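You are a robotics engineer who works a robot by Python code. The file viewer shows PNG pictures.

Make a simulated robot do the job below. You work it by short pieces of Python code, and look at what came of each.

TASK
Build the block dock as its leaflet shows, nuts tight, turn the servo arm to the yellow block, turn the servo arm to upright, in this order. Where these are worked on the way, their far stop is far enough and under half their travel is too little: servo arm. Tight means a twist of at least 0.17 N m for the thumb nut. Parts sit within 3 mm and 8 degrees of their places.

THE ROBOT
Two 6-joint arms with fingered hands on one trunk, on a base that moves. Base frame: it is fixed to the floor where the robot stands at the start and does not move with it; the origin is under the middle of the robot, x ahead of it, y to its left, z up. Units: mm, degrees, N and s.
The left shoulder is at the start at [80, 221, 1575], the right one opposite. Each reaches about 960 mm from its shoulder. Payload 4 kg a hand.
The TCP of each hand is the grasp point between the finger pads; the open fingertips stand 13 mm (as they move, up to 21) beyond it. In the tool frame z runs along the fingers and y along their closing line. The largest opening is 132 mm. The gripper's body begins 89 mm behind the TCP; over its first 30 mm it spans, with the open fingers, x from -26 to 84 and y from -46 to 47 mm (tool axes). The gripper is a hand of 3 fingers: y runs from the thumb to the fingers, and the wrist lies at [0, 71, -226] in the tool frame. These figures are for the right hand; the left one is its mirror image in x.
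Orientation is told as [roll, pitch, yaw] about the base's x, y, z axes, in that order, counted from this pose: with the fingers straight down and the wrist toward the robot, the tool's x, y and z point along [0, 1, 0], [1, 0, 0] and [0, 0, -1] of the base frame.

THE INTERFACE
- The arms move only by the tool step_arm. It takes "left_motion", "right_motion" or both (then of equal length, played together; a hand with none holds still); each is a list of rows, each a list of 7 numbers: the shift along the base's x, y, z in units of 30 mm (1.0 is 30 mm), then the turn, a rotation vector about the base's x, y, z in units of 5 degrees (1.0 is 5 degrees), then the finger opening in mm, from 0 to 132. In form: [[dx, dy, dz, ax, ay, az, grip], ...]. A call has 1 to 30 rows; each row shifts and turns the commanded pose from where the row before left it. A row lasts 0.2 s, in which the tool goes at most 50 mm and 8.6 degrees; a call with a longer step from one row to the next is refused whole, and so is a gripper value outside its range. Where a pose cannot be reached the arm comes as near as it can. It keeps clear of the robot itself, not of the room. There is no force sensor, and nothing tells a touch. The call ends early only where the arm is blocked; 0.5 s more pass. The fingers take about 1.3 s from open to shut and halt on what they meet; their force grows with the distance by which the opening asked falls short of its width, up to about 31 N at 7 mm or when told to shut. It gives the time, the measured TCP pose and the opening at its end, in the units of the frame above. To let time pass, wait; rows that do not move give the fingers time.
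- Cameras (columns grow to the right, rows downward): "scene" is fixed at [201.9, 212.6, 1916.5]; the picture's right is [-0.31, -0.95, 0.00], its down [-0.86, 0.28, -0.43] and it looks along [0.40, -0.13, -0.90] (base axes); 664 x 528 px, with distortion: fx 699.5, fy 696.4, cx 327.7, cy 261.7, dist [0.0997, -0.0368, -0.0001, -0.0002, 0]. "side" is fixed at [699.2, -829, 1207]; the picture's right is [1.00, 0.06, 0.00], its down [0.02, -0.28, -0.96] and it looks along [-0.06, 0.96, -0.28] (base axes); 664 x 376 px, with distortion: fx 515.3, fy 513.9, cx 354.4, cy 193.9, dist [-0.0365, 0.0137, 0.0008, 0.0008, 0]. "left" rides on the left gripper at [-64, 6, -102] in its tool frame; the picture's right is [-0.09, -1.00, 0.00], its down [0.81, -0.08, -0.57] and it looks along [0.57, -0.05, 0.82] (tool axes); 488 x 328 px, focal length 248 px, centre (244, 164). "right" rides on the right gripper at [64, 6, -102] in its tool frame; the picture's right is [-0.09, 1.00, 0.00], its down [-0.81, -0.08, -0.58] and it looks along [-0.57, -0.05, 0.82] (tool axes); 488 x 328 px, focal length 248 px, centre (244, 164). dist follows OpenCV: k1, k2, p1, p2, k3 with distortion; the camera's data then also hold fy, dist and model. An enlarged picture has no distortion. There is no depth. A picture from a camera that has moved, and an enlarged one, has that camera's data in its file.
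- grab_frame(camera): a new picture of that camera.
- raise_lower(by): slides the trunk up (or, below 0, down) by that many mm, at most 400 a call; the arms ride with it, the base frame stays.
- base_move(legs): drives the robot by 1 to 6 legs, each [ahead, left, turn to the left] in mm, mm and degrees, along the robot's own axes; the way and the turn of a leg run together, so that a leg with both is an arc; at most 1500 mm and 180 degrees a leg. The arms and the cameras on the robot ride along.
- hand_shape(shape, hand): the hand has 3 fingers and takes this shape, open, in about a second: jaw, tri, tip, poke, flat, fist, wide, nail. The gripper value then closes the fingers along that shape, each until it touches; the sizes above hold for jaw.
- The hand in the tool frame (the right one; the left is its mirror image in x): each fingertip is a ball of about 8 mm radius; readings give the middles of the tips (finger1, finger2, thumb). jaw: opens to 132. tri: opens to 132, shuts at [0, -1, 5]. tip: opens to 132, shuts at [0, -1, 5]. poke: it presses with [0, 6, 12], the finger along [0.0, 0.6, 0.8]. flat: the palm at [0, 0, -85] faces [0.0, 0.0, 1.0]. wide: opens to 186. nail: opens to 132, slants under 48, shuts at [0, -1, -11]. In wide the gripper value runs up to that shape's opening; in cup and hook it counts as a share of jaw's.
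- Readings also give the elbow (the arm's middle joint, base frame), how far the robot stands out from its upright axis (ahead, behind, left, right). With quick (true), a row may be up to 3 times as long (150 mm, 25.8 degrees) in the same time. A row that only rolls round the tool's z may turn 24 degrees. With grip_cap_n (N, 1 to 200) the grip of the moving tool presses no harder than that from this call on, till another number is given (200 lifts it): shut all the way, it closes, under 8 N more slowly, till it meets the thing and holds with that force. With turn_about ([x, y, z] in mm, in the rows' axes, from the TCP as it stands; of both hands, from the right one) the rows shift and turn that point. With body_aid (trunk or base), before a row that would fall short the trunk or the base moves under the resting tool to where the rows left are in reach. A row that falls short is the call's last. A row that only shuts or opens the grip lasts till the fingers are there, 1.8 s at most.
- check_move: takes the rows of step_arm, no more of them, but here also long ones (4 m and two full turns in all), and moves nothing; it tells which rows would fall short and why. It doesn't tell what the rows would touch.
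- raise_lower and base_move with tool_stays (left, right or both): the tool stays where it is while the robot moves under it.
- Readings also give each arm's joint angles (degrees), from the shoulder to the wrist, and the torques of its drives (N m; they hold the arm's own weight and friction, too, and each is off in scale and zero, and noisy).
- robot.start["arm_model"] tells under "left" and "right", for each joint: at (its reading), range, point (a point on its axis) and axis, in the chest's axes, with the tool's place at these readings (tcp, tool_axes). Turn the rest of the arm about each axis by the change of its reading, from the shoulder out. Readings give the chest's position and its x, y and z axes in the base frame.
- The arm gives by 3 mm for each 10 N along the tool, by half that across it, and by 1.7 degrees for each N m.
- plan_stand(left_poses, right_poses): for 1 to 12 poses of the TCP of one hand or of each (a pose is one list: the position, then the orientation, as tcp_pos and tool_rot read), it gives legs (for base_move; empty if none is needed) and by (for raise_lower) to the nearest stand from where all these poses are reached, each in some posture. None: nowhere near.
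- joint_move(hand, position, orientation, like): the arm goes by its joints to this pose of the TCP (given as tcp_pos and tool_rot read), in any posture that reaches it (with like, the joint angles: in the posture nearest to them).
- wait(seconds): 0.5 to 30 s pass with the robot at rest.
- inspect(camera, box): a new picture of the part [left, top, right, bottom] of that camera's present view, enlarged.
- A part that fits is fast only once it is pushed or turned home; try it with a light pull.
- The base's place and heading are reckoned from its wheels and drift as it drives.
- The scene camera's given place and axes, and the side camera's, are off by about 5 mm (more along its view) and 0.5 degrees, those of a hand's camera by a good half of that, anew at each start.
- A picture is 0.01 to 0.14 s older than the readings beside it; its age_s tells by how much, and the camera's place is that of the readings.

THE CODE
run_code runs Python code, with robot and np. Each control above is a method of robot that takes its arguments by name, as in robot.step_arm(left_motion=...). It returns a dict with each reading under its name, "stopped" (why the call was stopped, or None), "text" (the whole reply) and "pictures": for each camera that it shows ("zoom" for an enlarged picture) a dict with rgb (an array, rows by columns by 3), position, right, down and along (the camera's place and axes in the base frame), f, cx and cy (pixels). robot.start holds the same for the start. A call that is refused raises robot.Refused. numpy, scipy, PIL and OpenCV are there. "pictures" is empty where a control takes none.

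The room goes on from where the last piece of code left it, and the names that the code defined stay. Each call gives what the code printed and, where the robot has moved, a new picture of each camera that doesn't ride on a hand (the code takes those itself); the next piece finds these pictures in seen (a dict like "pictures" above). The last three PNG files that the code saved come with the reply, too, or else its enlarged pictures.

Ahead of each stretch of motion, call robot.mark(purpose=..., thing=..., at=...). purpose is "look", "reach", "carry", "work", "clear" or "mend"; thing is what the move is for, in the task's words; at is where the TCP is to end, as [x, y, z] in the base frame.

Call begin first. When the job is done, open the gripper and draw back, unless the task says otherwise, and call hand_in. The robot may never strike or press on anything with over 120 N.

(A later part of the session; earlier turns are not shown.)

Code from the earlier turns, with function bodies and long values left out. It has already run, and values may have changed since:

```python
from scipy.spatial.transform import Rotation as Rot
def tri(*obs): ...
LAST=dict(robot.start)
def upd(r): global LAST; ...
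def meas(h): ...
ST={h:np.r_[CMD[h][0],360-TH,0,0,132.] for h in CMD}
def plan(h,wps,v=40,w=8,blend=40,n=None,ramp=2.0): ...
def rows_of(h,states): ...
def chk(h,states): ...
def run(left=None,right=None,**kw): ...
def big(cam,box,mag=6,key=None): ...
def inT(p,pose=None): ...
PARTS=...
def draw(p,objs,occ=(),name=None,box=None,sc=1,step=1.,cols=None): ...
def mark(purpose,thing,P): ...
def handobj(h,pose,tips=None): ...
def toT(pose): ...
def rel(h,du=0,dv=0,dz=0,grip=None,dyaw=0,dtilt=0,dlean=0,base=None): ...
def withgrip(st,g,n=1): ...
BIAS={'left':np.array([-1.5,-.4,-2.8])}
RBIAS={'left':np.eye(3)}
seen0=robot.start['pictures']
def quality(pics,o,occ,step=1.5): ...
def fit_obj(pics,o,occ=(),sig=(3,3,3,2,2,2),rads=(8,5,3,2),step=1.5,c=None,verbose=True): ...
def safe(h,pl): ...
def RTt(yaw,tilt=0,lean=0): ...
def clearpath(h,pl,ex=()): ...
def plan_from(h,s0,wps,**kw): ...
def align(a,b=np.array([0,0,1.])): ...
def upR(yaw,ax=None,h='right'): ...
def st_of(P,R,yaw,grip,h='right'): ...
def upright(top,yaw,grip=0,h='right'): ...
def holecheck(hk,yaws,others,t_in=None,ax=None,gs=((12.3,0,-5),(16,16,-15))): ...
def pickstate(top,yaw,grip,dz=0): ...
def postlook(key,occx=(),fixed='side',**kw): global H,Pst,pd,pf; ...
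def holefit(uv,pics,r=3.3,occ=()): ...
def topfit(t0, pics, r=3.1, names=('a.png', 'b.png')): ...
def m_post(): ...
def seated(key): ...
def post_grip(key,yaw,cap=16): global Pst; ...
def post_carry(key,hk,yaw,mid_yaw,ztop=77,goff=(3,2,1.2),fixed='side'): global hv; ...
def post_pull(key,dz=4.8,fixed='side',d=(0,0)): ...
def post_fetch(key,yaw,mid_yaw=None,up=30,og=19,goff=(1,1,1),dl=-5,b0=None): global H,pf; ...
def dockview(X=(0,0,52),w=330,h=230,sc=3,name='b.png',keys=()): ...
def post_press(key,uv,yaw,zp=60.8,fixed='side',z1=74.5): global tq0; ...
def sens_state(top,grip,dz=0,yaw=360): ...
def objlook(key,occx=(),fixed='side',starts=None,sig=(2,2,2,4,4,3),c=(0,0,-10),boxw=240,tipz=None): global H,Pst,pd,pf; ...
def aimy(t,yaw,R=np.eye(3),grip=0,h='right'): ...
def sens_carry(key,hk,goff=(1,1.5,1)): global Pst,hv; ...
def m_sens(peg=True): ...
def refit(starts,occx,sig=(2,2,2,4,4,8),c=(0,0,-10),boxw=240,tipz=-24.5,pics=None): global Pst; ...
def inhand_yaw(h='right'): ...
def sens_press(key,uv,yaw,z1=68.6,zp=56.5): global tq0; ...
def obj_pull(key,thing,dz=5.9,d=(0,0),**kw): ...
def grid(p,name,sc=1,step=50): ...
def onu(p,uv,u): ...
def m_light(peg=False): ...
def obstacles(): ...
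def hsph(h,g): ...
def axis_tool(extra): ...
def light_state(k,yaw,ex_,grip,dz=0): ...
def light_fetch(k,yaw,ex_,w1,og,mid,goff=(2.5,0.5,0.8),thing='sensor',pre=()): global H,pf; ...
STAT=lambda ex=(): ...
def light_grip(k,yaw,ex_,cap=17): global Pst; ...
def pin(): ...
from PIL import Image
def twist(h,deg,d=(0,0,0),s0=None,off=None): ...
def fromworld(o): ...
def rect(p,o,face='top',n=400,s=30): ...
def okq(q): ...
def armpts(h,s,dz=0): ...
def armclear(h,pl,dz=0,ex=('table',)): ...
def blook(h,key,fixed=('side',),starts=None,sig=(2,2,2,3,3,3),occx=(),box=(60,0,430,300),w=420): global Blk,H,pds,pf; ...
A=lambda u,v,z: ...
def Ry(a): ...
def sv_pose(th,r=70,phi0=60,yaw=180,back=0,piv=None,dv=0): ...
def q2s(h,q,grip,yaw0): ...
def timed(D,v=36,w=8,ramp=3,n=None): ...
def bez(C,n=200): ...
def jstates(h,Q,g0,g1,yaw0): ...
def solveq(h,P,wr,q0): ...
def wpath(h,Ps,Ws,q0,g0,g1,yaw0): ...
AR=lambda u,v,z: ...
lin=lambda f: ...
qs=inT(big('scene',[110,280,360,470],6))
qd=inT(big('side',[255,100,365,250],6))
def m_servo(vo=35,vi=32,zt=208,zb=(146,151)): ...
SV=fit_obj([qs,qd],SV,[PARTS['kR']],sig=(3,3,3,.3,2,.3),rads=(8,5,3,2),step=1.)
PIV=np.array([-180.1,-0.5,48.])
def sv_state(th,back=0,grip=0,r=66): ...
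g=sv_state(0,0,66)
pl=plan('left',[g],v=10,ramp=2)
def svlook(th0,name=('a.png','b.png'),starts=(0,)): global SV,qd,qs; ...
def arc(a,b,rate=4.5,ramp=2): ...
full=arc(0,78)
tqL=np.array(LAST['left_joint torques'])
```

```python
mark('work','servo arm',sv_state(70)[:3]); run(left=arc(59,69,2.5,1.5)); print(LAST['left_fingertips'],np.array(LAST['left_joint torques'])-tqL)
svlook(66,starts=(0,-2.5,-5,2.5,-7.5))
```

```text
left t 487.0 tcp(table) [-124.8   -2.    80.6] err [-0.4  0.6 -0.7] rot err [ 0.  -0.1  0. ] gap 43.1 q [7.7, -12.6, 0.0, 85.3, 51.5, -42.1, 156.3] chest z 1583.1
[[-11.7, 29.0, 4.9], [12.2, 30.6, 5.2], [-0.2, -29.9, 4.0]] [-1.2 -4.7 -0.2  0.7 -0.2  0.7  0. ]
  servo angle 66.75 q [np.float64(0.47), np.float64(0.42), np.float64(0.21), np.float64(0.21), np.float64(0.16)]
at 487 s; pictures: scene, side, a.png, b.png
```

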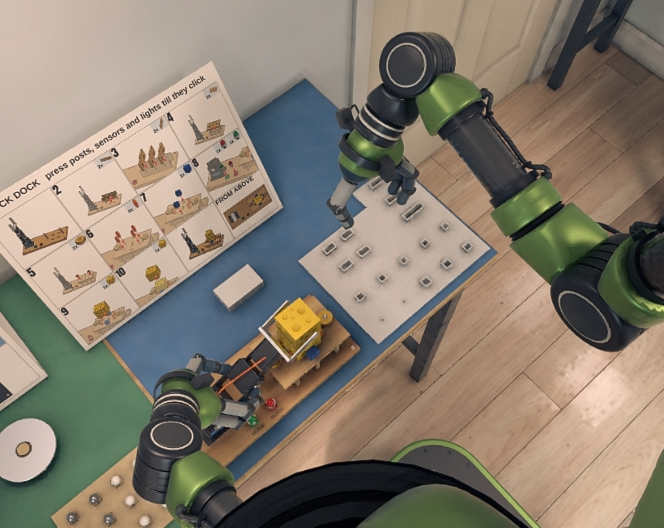

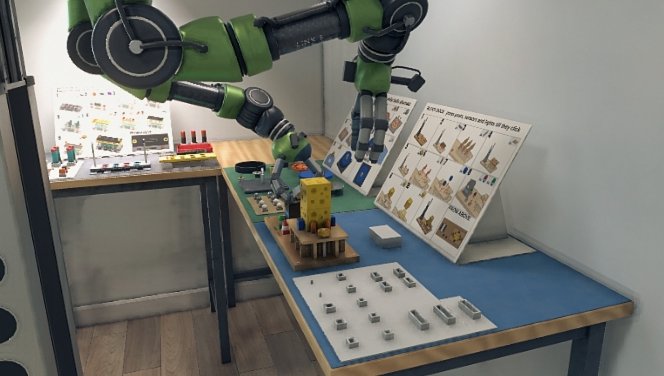

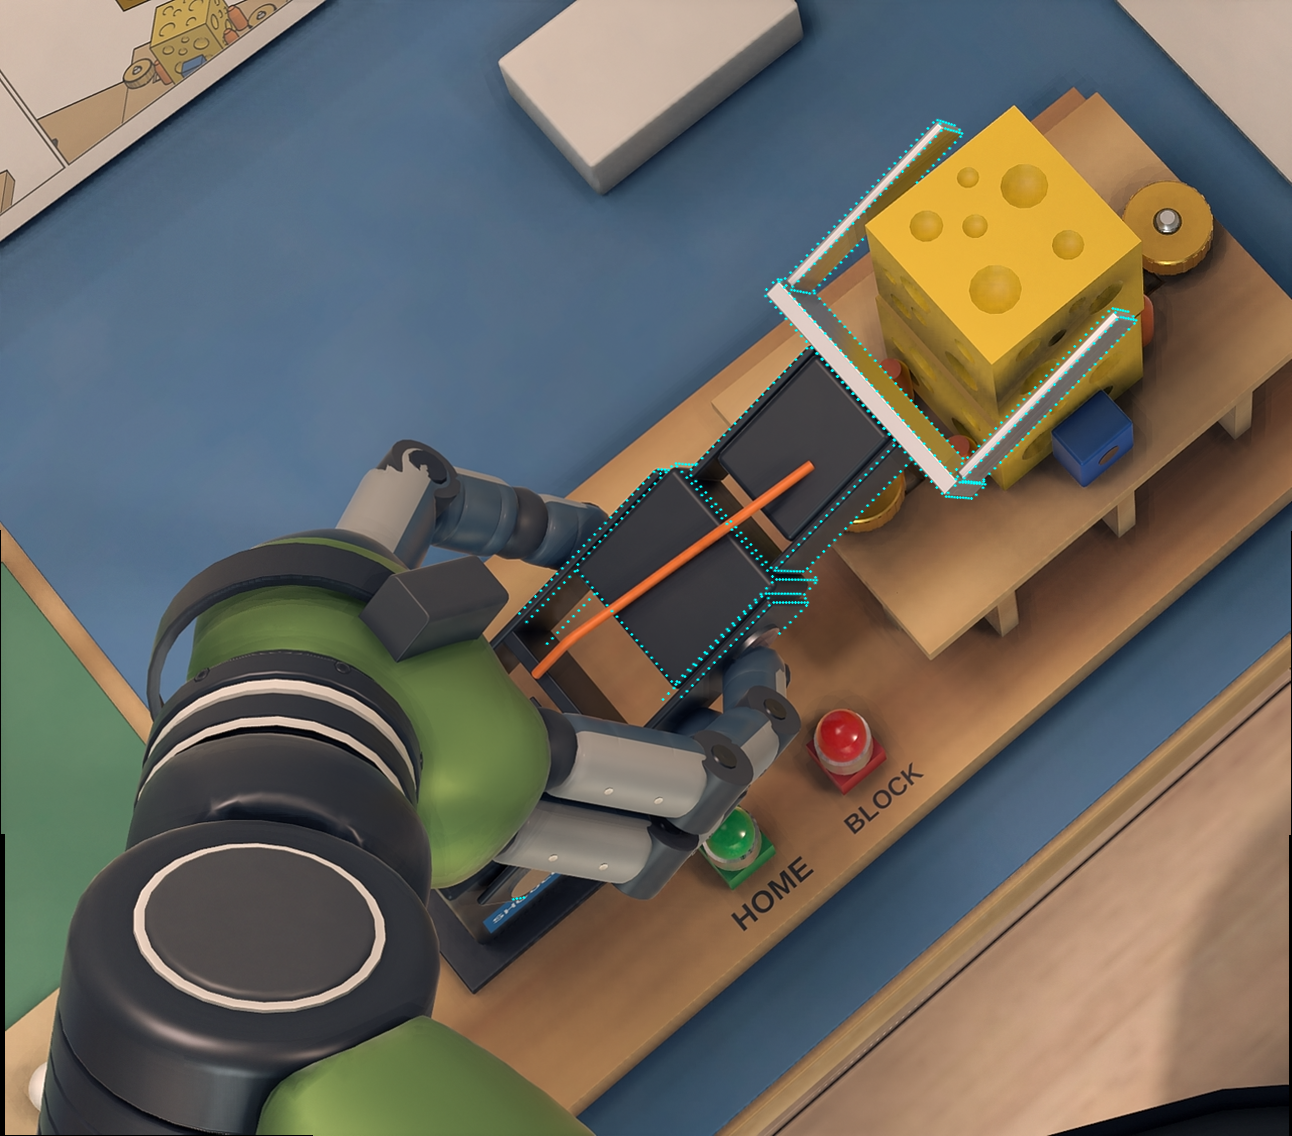

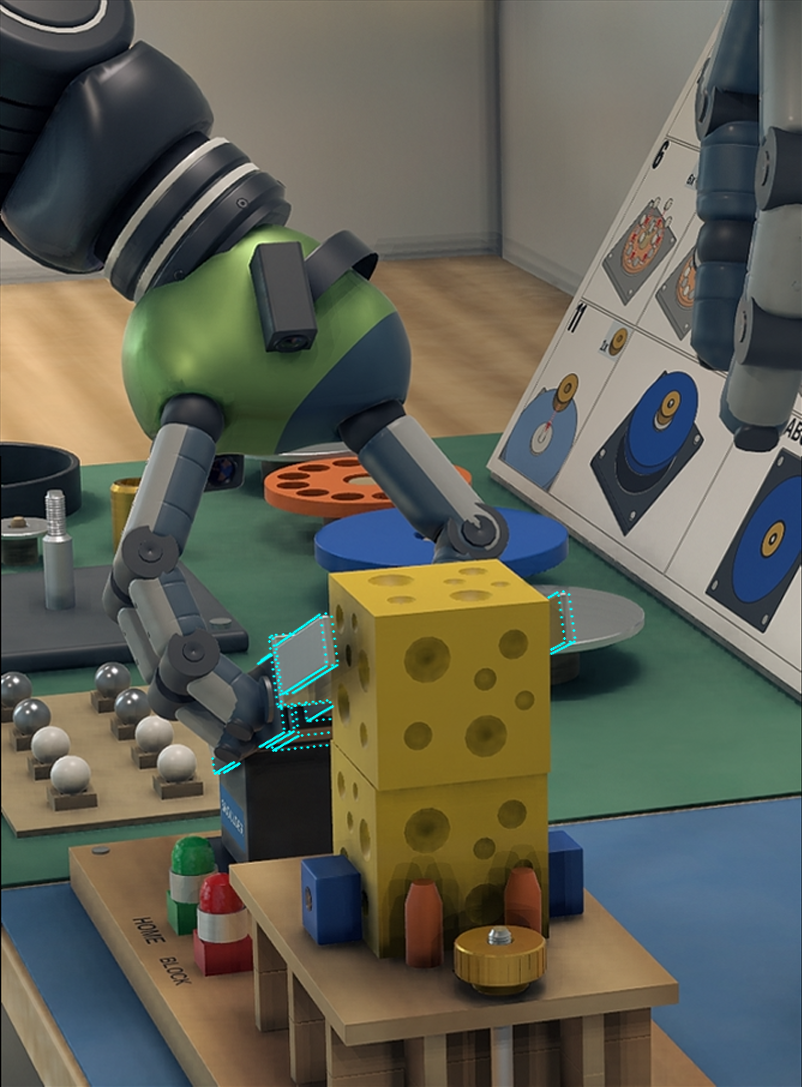

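```python
mark('work','servo arm',sv_state(75)[:3]); run(left=arc(69,75,2,1)); print(LAST['left_fingertips'],np.array(LAST['left_joint torques'])-tqL)
svlook(71,starts=(0,-2,-4,2))
```

```text
left t 488.2 tcp(table) [-123.1   -2.2   76.2] err [-0.6  1.3  1.4] rot err [-0.1 -0.   0.1] gap 43.9 q [5.0, -12.8, 0.0, 86.1, 46.2, -39.6, 160.3] chest z 1582.8
[[-12.2, 29.1, 4.2], [12.2, 30.6, 5.2], [0.1, -29.1, 4.4]] [-1.5 -5.1 -0.4 -1.  -0.6  1.1 -0.2]
  servo angle 67.82 q [np.float64(0.49), np.float64(0.47), np.float64(0.22), np.float64(0.21)]
at 488 s; pictures: scene, side, a.png, b.png
```

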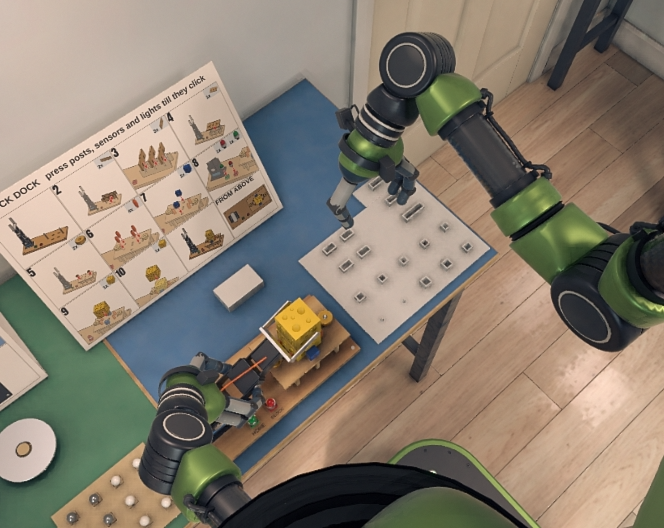

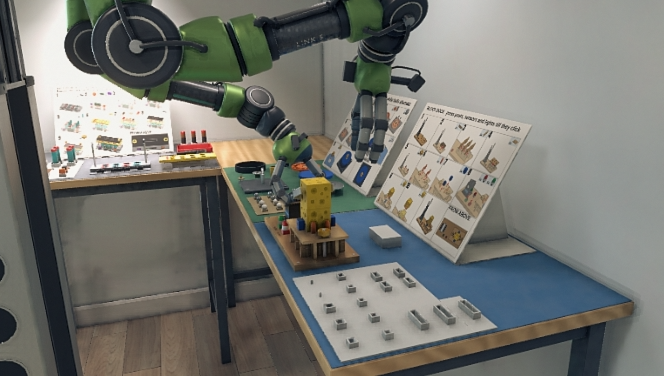

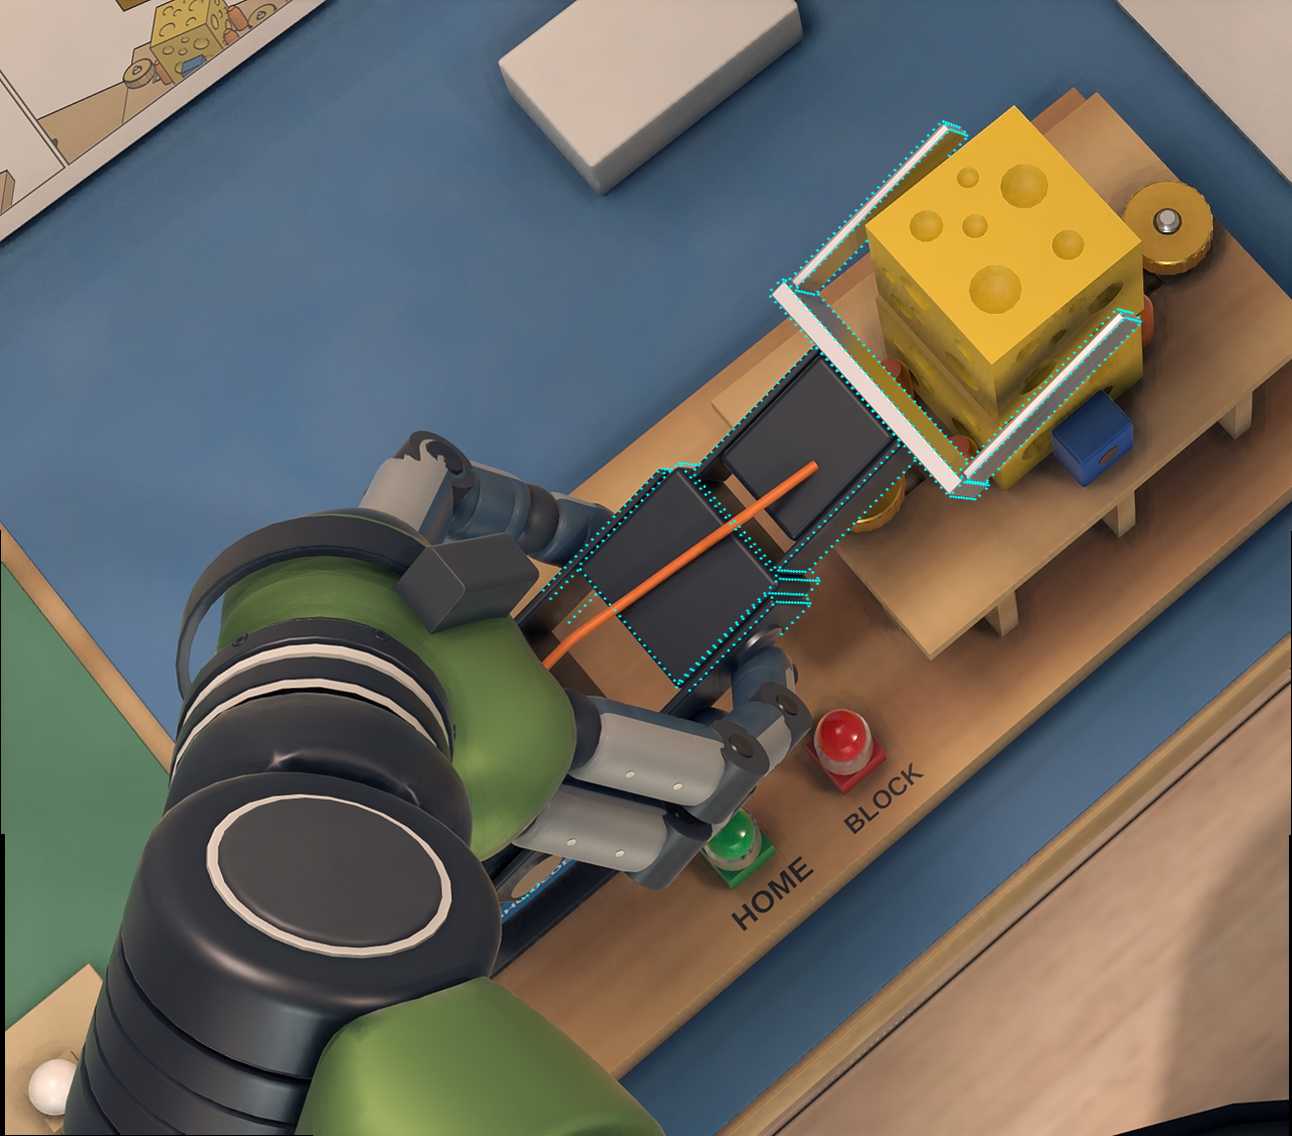

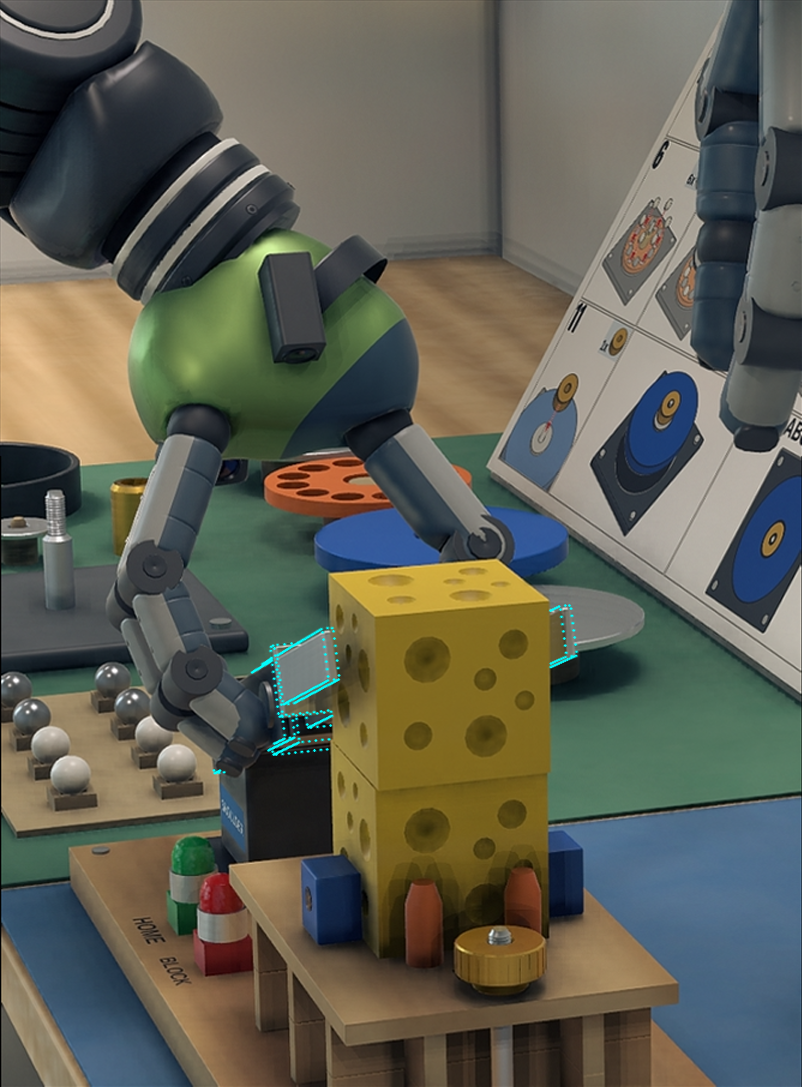

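```python
upd(robot.wait(seconds=1.0)); svlook(67.8,starts=(0,))
mark('work','servo arm',sv_state(0)[:3]); run(left=arc(75,3,5,2.5)); print(LAST['left_fingertips'],np.array(LAST['left_joint torques'])-tqL)
svlook(3,starts=(0,-2.5,2.5,5))
```

```text
servo angle 67.83 q [np.float64(0.48)]
left t 493.0 tcp(table) [-180.9   -2.5  119.5] err [-0.9 -3.1 -2.8] rot err [-0.1  0.1 -0.3] gap 42.2 q [33.6, 2.9, 0.0, 53.5, 84.2, -77.0, 137.6] chest z 1581.3
[[-12.4, 29.2, 4.5], [11.8, 29.5, 5.5], [0.1, -30.3, 4.2]] [ 2.2  1.3 -0.2  0.  -0.1  0.2 -0.2]
  servo angle 7.30 q [np.float64(0.51), np.float64(0.36), np.float64(0.21), np.float64(0.2)]
at 493 s; pictures: scene, side, a.png, b.png
```

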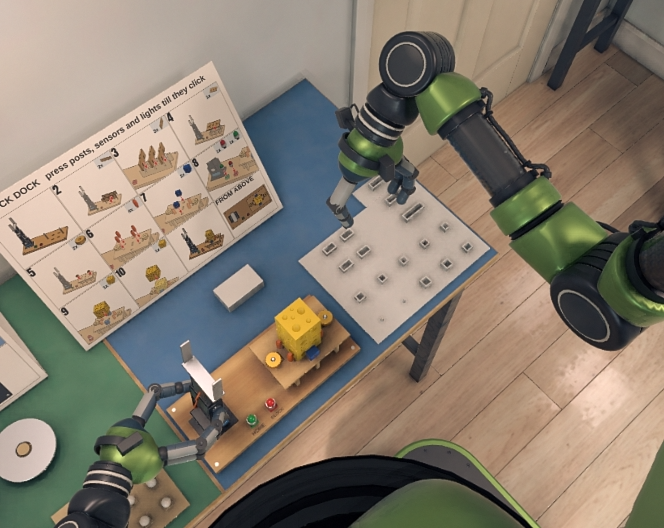

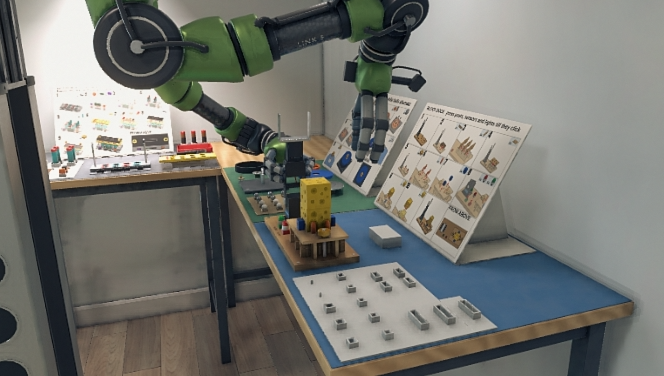

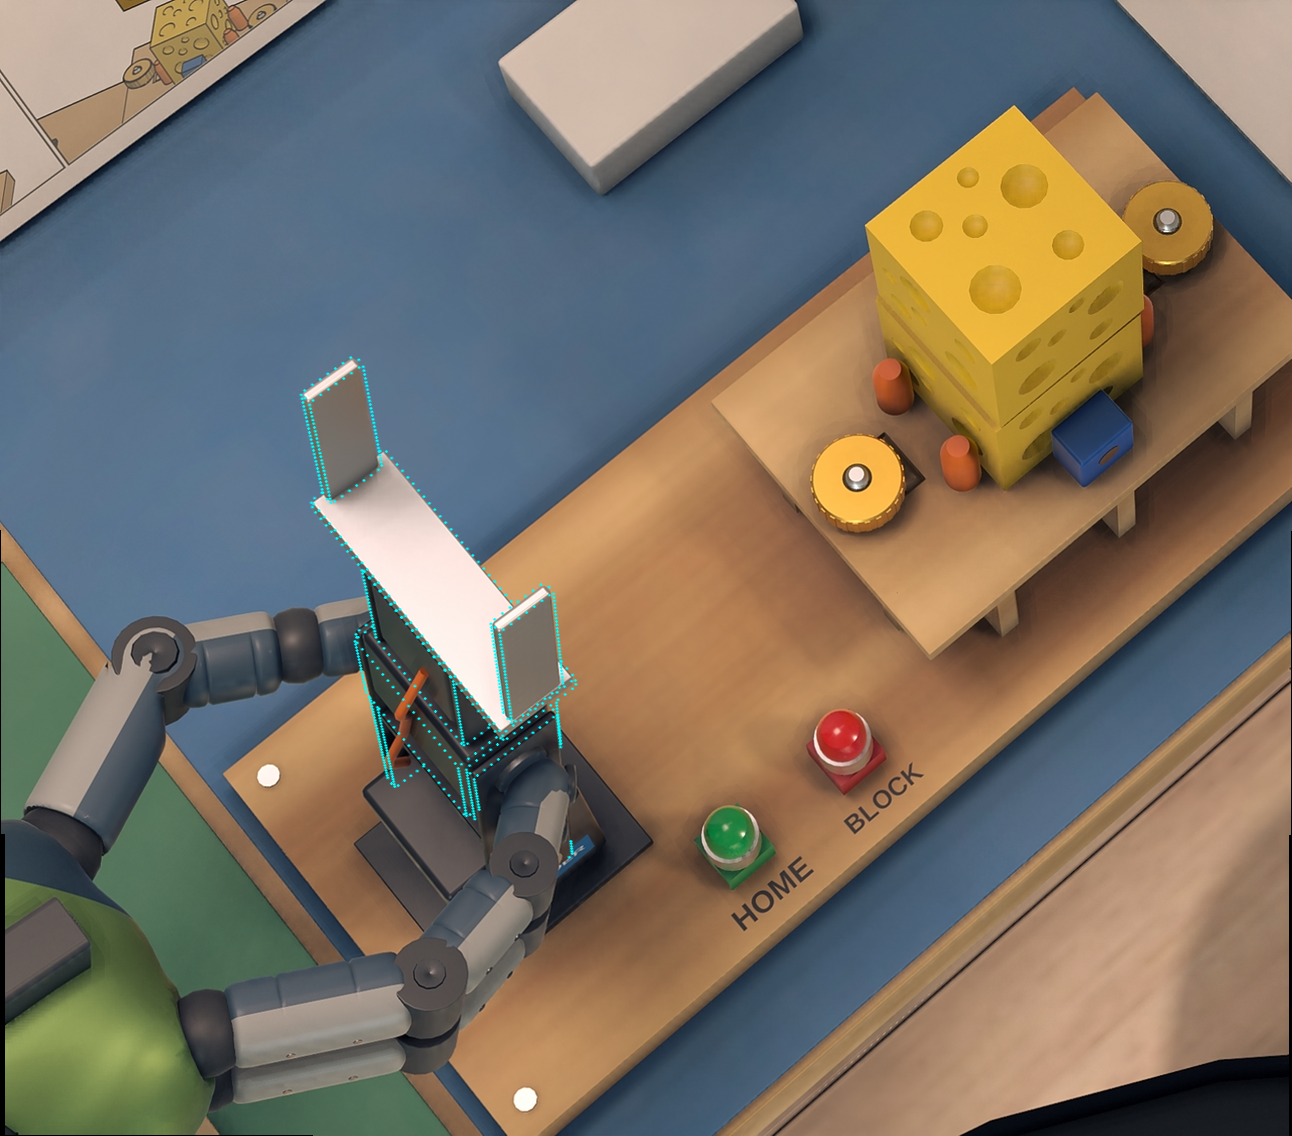

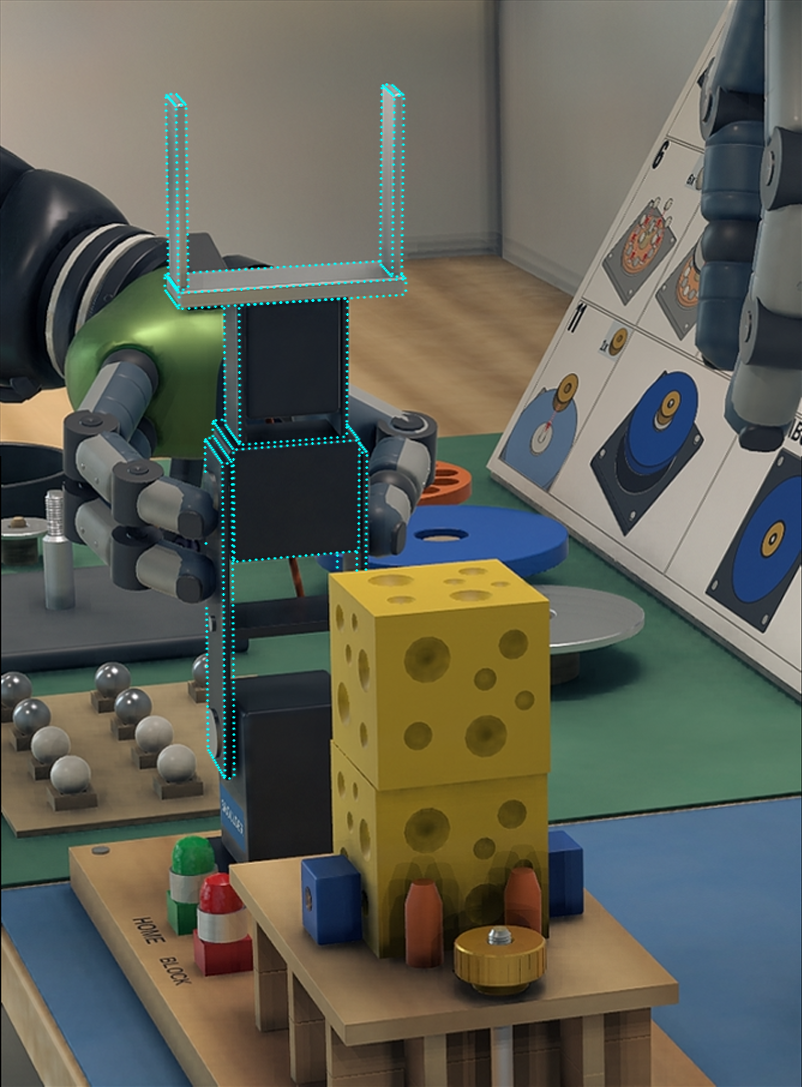

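```python
mark('work','servo arm',sv_state(-5)[:3]); run(left=arc(3,-5,2.5,1.5)); print(LAST['left_fingertips'],np.array(LAST['left_joint torques'])-tqL)
svlook(0,starts=(0,-1.5,1.5))
```

```text
left t 494.6 tcp(table) [-189.    -3.5  118.9] err [-1.9 -4.3 -3. ] rot err [ 0.3  0.1 -0.2] gap 42.2 q [35.7, 7.3, 0.0, 44.0, 86.6, -80.5, 134.5] chest z 1581.3
[[-12.4, 29.2, 4.5], [11.8, 29.5, 5.5], [0.1, -30.3, 4.2]] [ 1.9  1.2 -0.2  0.  -0.5  0.7 -0.4]
  servo angle 0.02 q [np.float64(0.49), np.float64(0.43), np.float64(0.35)]
at 495 s; pictures: scene, side, a.png, b.png
```

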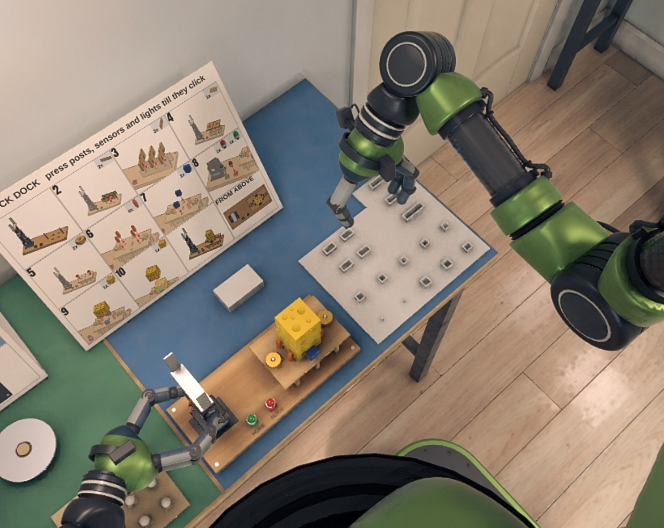

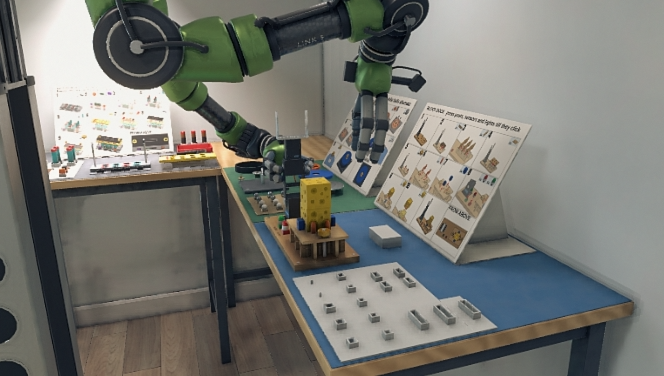

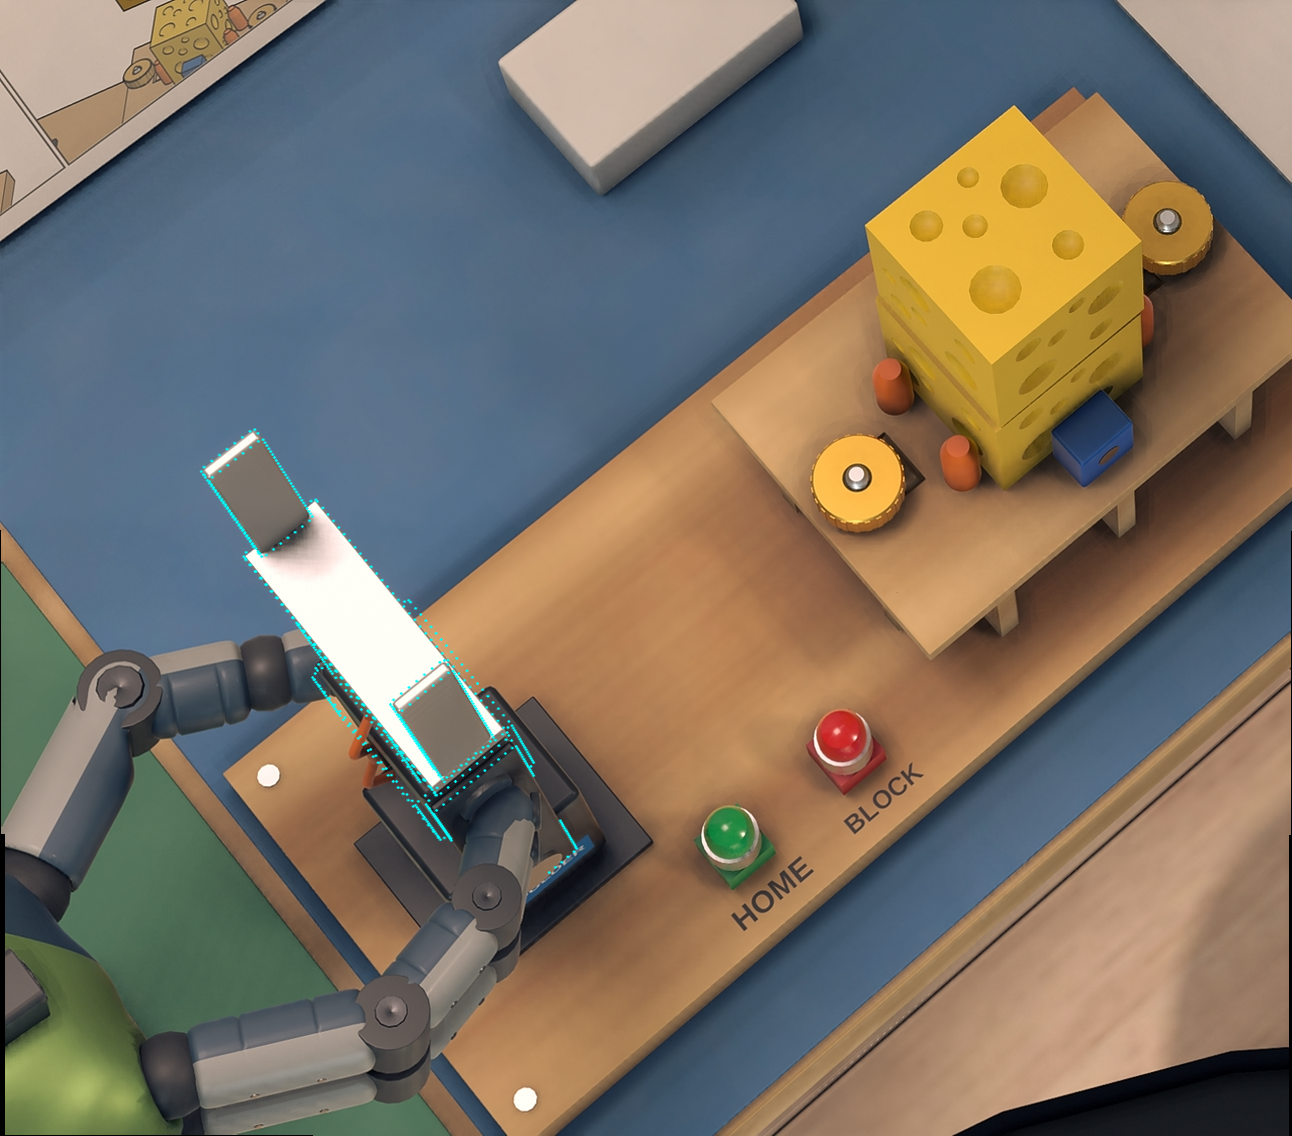

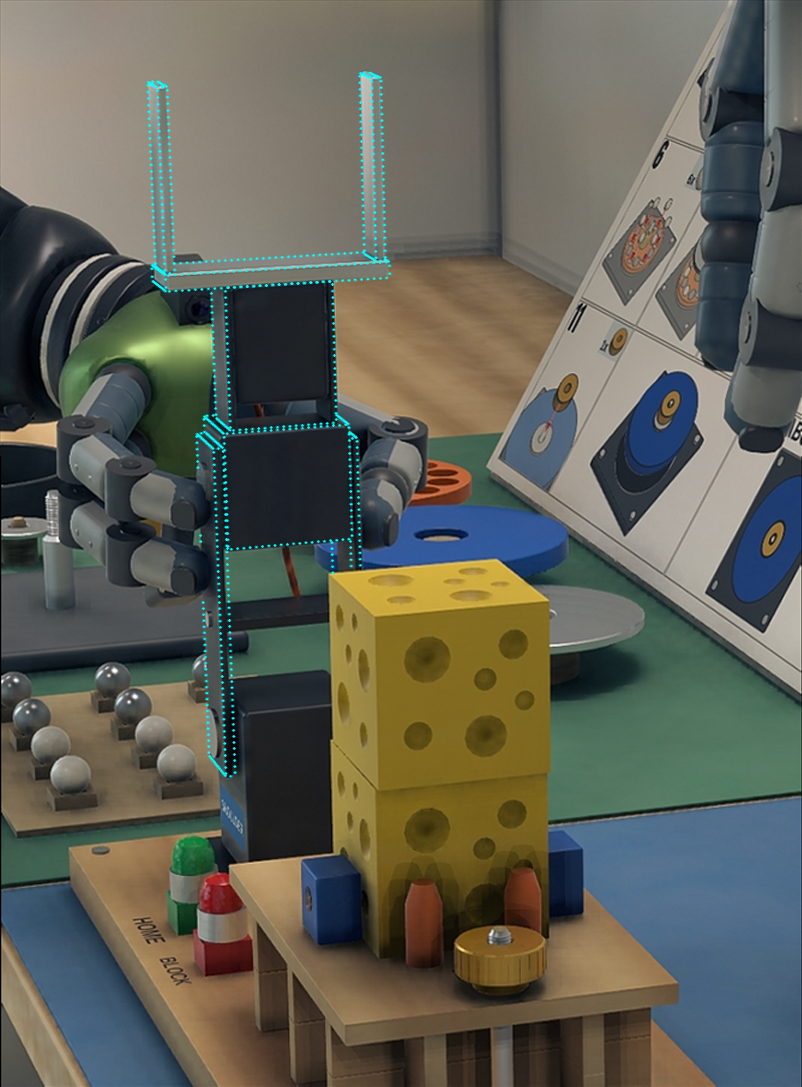

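```python
op=ST['left'].copy(); op[6]=76; b1=rel('left',-48,0,12,base=op); b2=rel('left',-105,-25,75,base=op,dtilt=-12)
pl=plan_from('left',op,[b1,b2],v=26,w=5,blend=[24],ramp=2.5); chk('left',pl); clearpath('left',pl); armclear('left',pl,ex=()); safe('left',pl)
t=robot.check_move(left_motion=rows_of('left',np.vstack([op,pl])))['text']; assert 'every row' in t,t
mark('clear','servo arm',b2[:3]); run(left=np.vstack([op,pl])); upd(robot.wait(seconds=2.0))
svlook(0,starts=(0,1.5))
for k in('kR','kL'):
    o=PARTS[k]; o=fit_obj([qs,qd],o.at(o.t.copy(),o.R.copy()),STAT((k,)),sig=(3,3,3,1,1,3),rads=(6,4,3,2),step=1.,verbose=False); print(k,o.t.round(2),Rot.from_matrix(o.R).as_euler('xyz',degrees=True).round(2))
for k in('post1','post2','post3','post4','sA','sB','nut1','nut2','red','green','deck'):
    o=PARTS[k]; o2=fit_obj([qs,qd],o.at(o.t.copy(),o.R.copy()),STAT((k,)),sig=(1,1,2,.3,.3,.3),rads=(5,3,2),step=.8,verbose=False); print(k,o2.t.round(1),(o2.t-o.t).round(1),o2.sd[:3].round(2))
Image.fromarray(qs['rgb']).save('a.png'); Image.fromarray(qd['rgb']).resize((1003,1359),Image.LANCZOS).save('b.png')
a=np.asarray(seen0['scene']['rgb']); b=robot.grab_frame(camera='scene')['pictures']['scene']['rgb']; c=np.asarray(seen0['side']['rgb']); d=robot.grab_frame(camera='side')['pictures']['side']['rgb']
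Image.fromarray(np.vstack([np.hstack([a,b]),np.hstack([c,d])]).astype(np.uint8)).save('c.png')
```

```text
left 8 rows; qmin [ 37.   2.   0.  43.  71. -92. 135.] qmax [ 50.  10.   0.  75.  86. -81. 150.] maxstep 10.0
  clear [('servo', (12.7, 0)), ('table', (62.8, 0)), ('green', (83.0, 0)), ('board', (94.9, 0))]
  arm [('table', (107.1, 0)), ('servo', (157.0, 0)), ('board', (186.0, 0))]
left t 498.0 tcp(table) [-297.   -26.9  194.3] err [-0.3 -1.3 -2.6] rot err [0.1 0.2 0. ] gap 76.5 q [49.6, 1.6, 0.0, 74.8, 71.4, -92.0, 149.6] chest z 1583.1
  servo angle 0.06 q [np.float64(0.54), np.float64(0.41)]
kR [  0.7  -0.1 139.1] [-0.5  0.  -0.1]
kL [-0.9 -0.6 91.3] [-0.3  0.  -0.5]
post1 [-30.5  13.9  65.8] [-0.7  0.   0.6] [0.6 1.  3.2]
post2 [-30.6 -14.   65.8] [-0.5  0.   0.6] [0.6 0.9 3.2]
post3 [ 30.2 -14.4  65.4] [-0.1 -0.3  0.2] [0.2 0.1 0.2]
post4 [30.5 13.7 65.2] [ 0.1 -0.1 -0. ] [1.9 0.6 0.7]
sA [ 0.3 31.8 61.9] [ 0.  -0.2  0.1] [1.9 0.6 0.7]
sB [ -0.5 -32.2  62. ] [-0.9  0.  -0. ] [0.1 0.1 0.1]
nut1 [-53.8  -0.   54.6] [-0.2  0.5 -0.5] [0.4 0.8 2.9]
nut2 [54.3 -0.4 55.3] [ 0.2 -0.3  0.3] [0.1 0.1 0.1]
red [-97.1 -42.1  28. ] [-0.4  0.1 -0.2] [0.1 0.1 0.2]
green [-135.   -42.2   27.7] [-0.3  0.1 -0.3] [0.1 0.1 0.2]
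deck [-0.2 -0.1 41.9] [-0.4  0.  -0.1] [0.  0.  0.1]
at 500 s; pictures: scene, side, a.png, b.png, c.png
```

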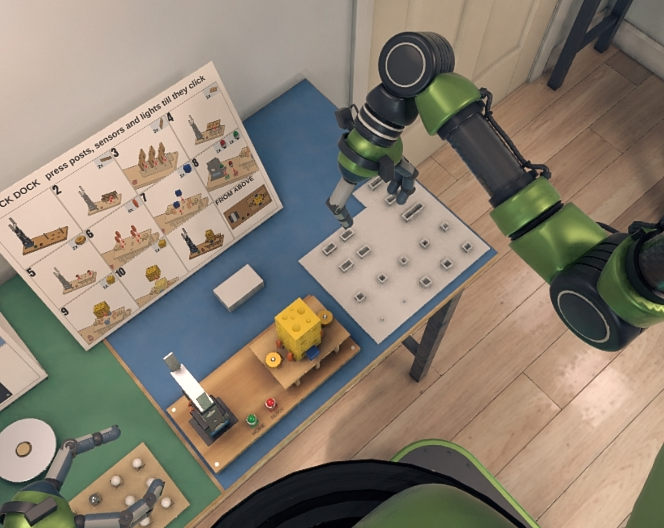

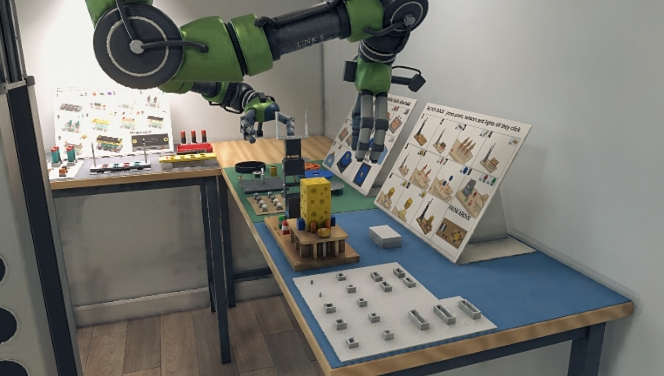

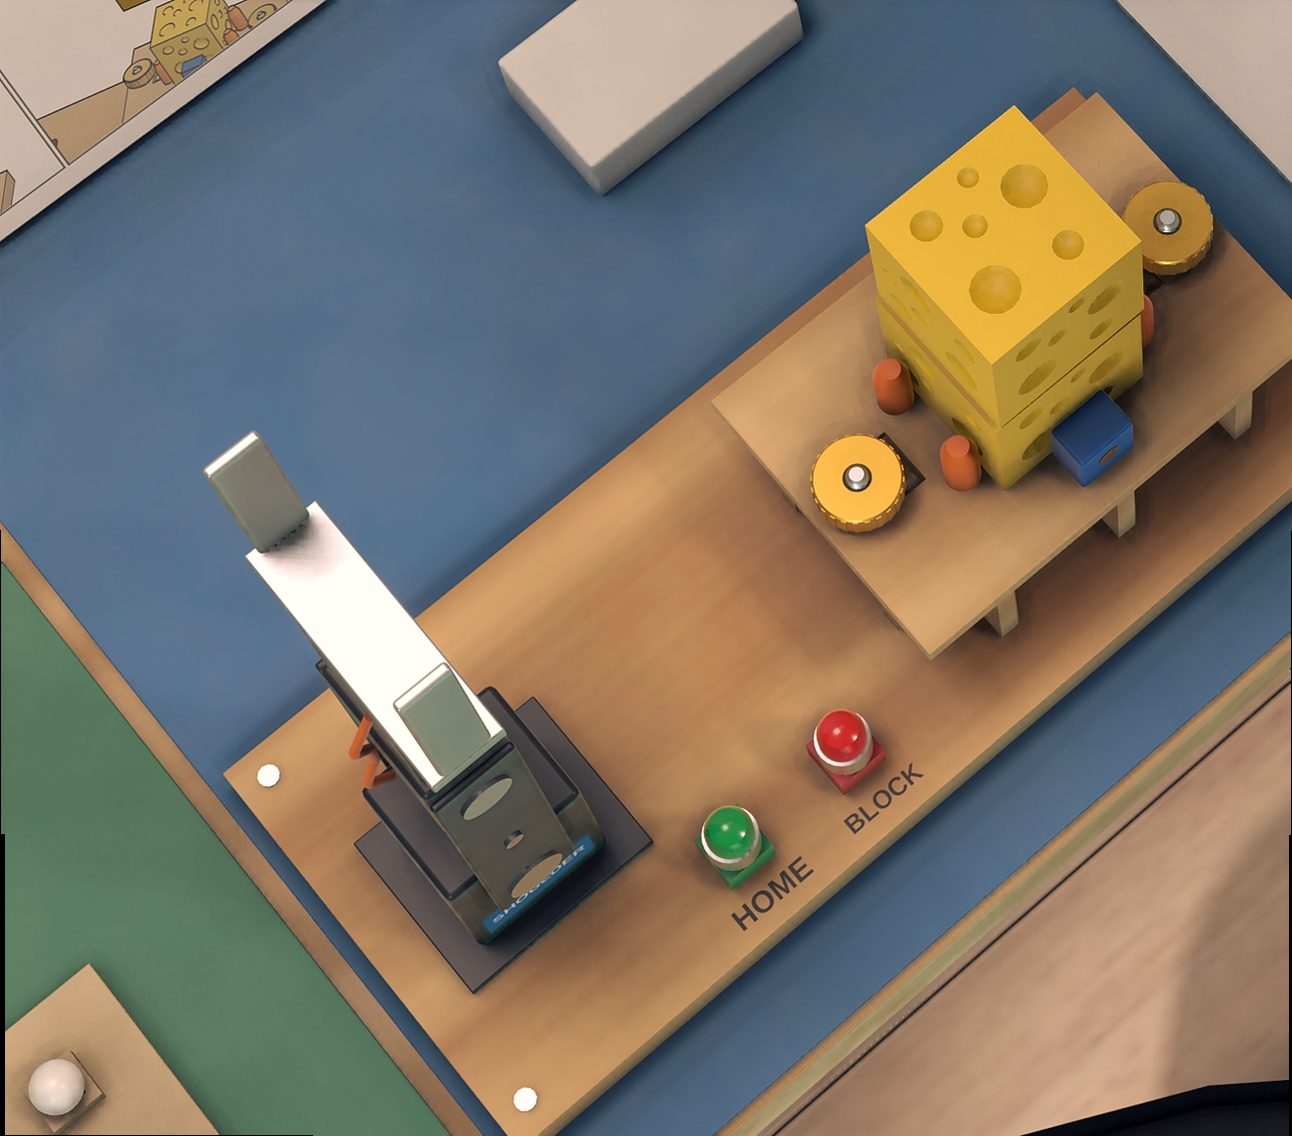

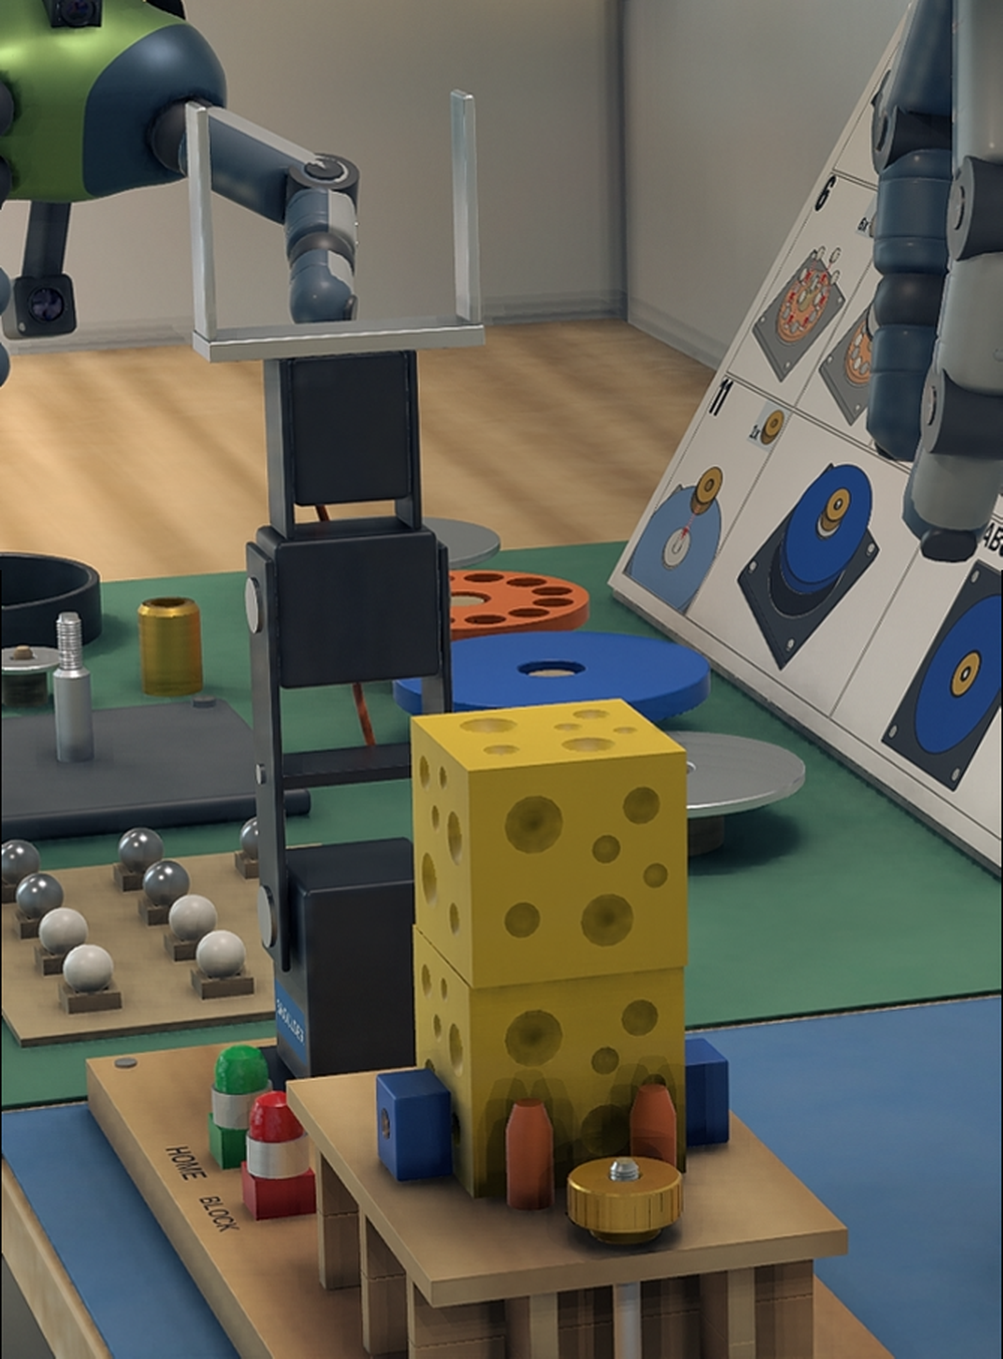

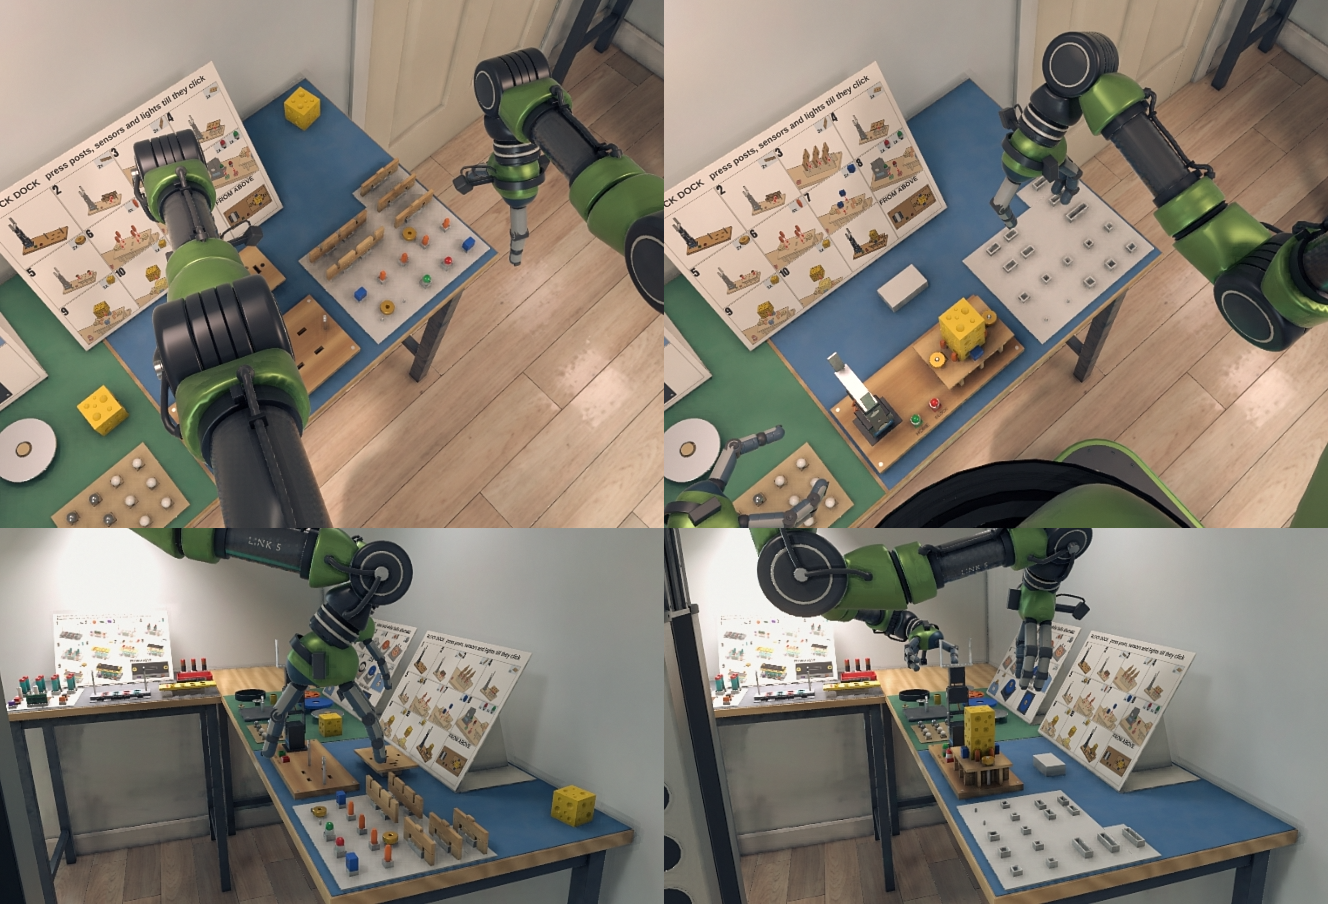

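Request:
hand_in()

```text
Handed in.
```

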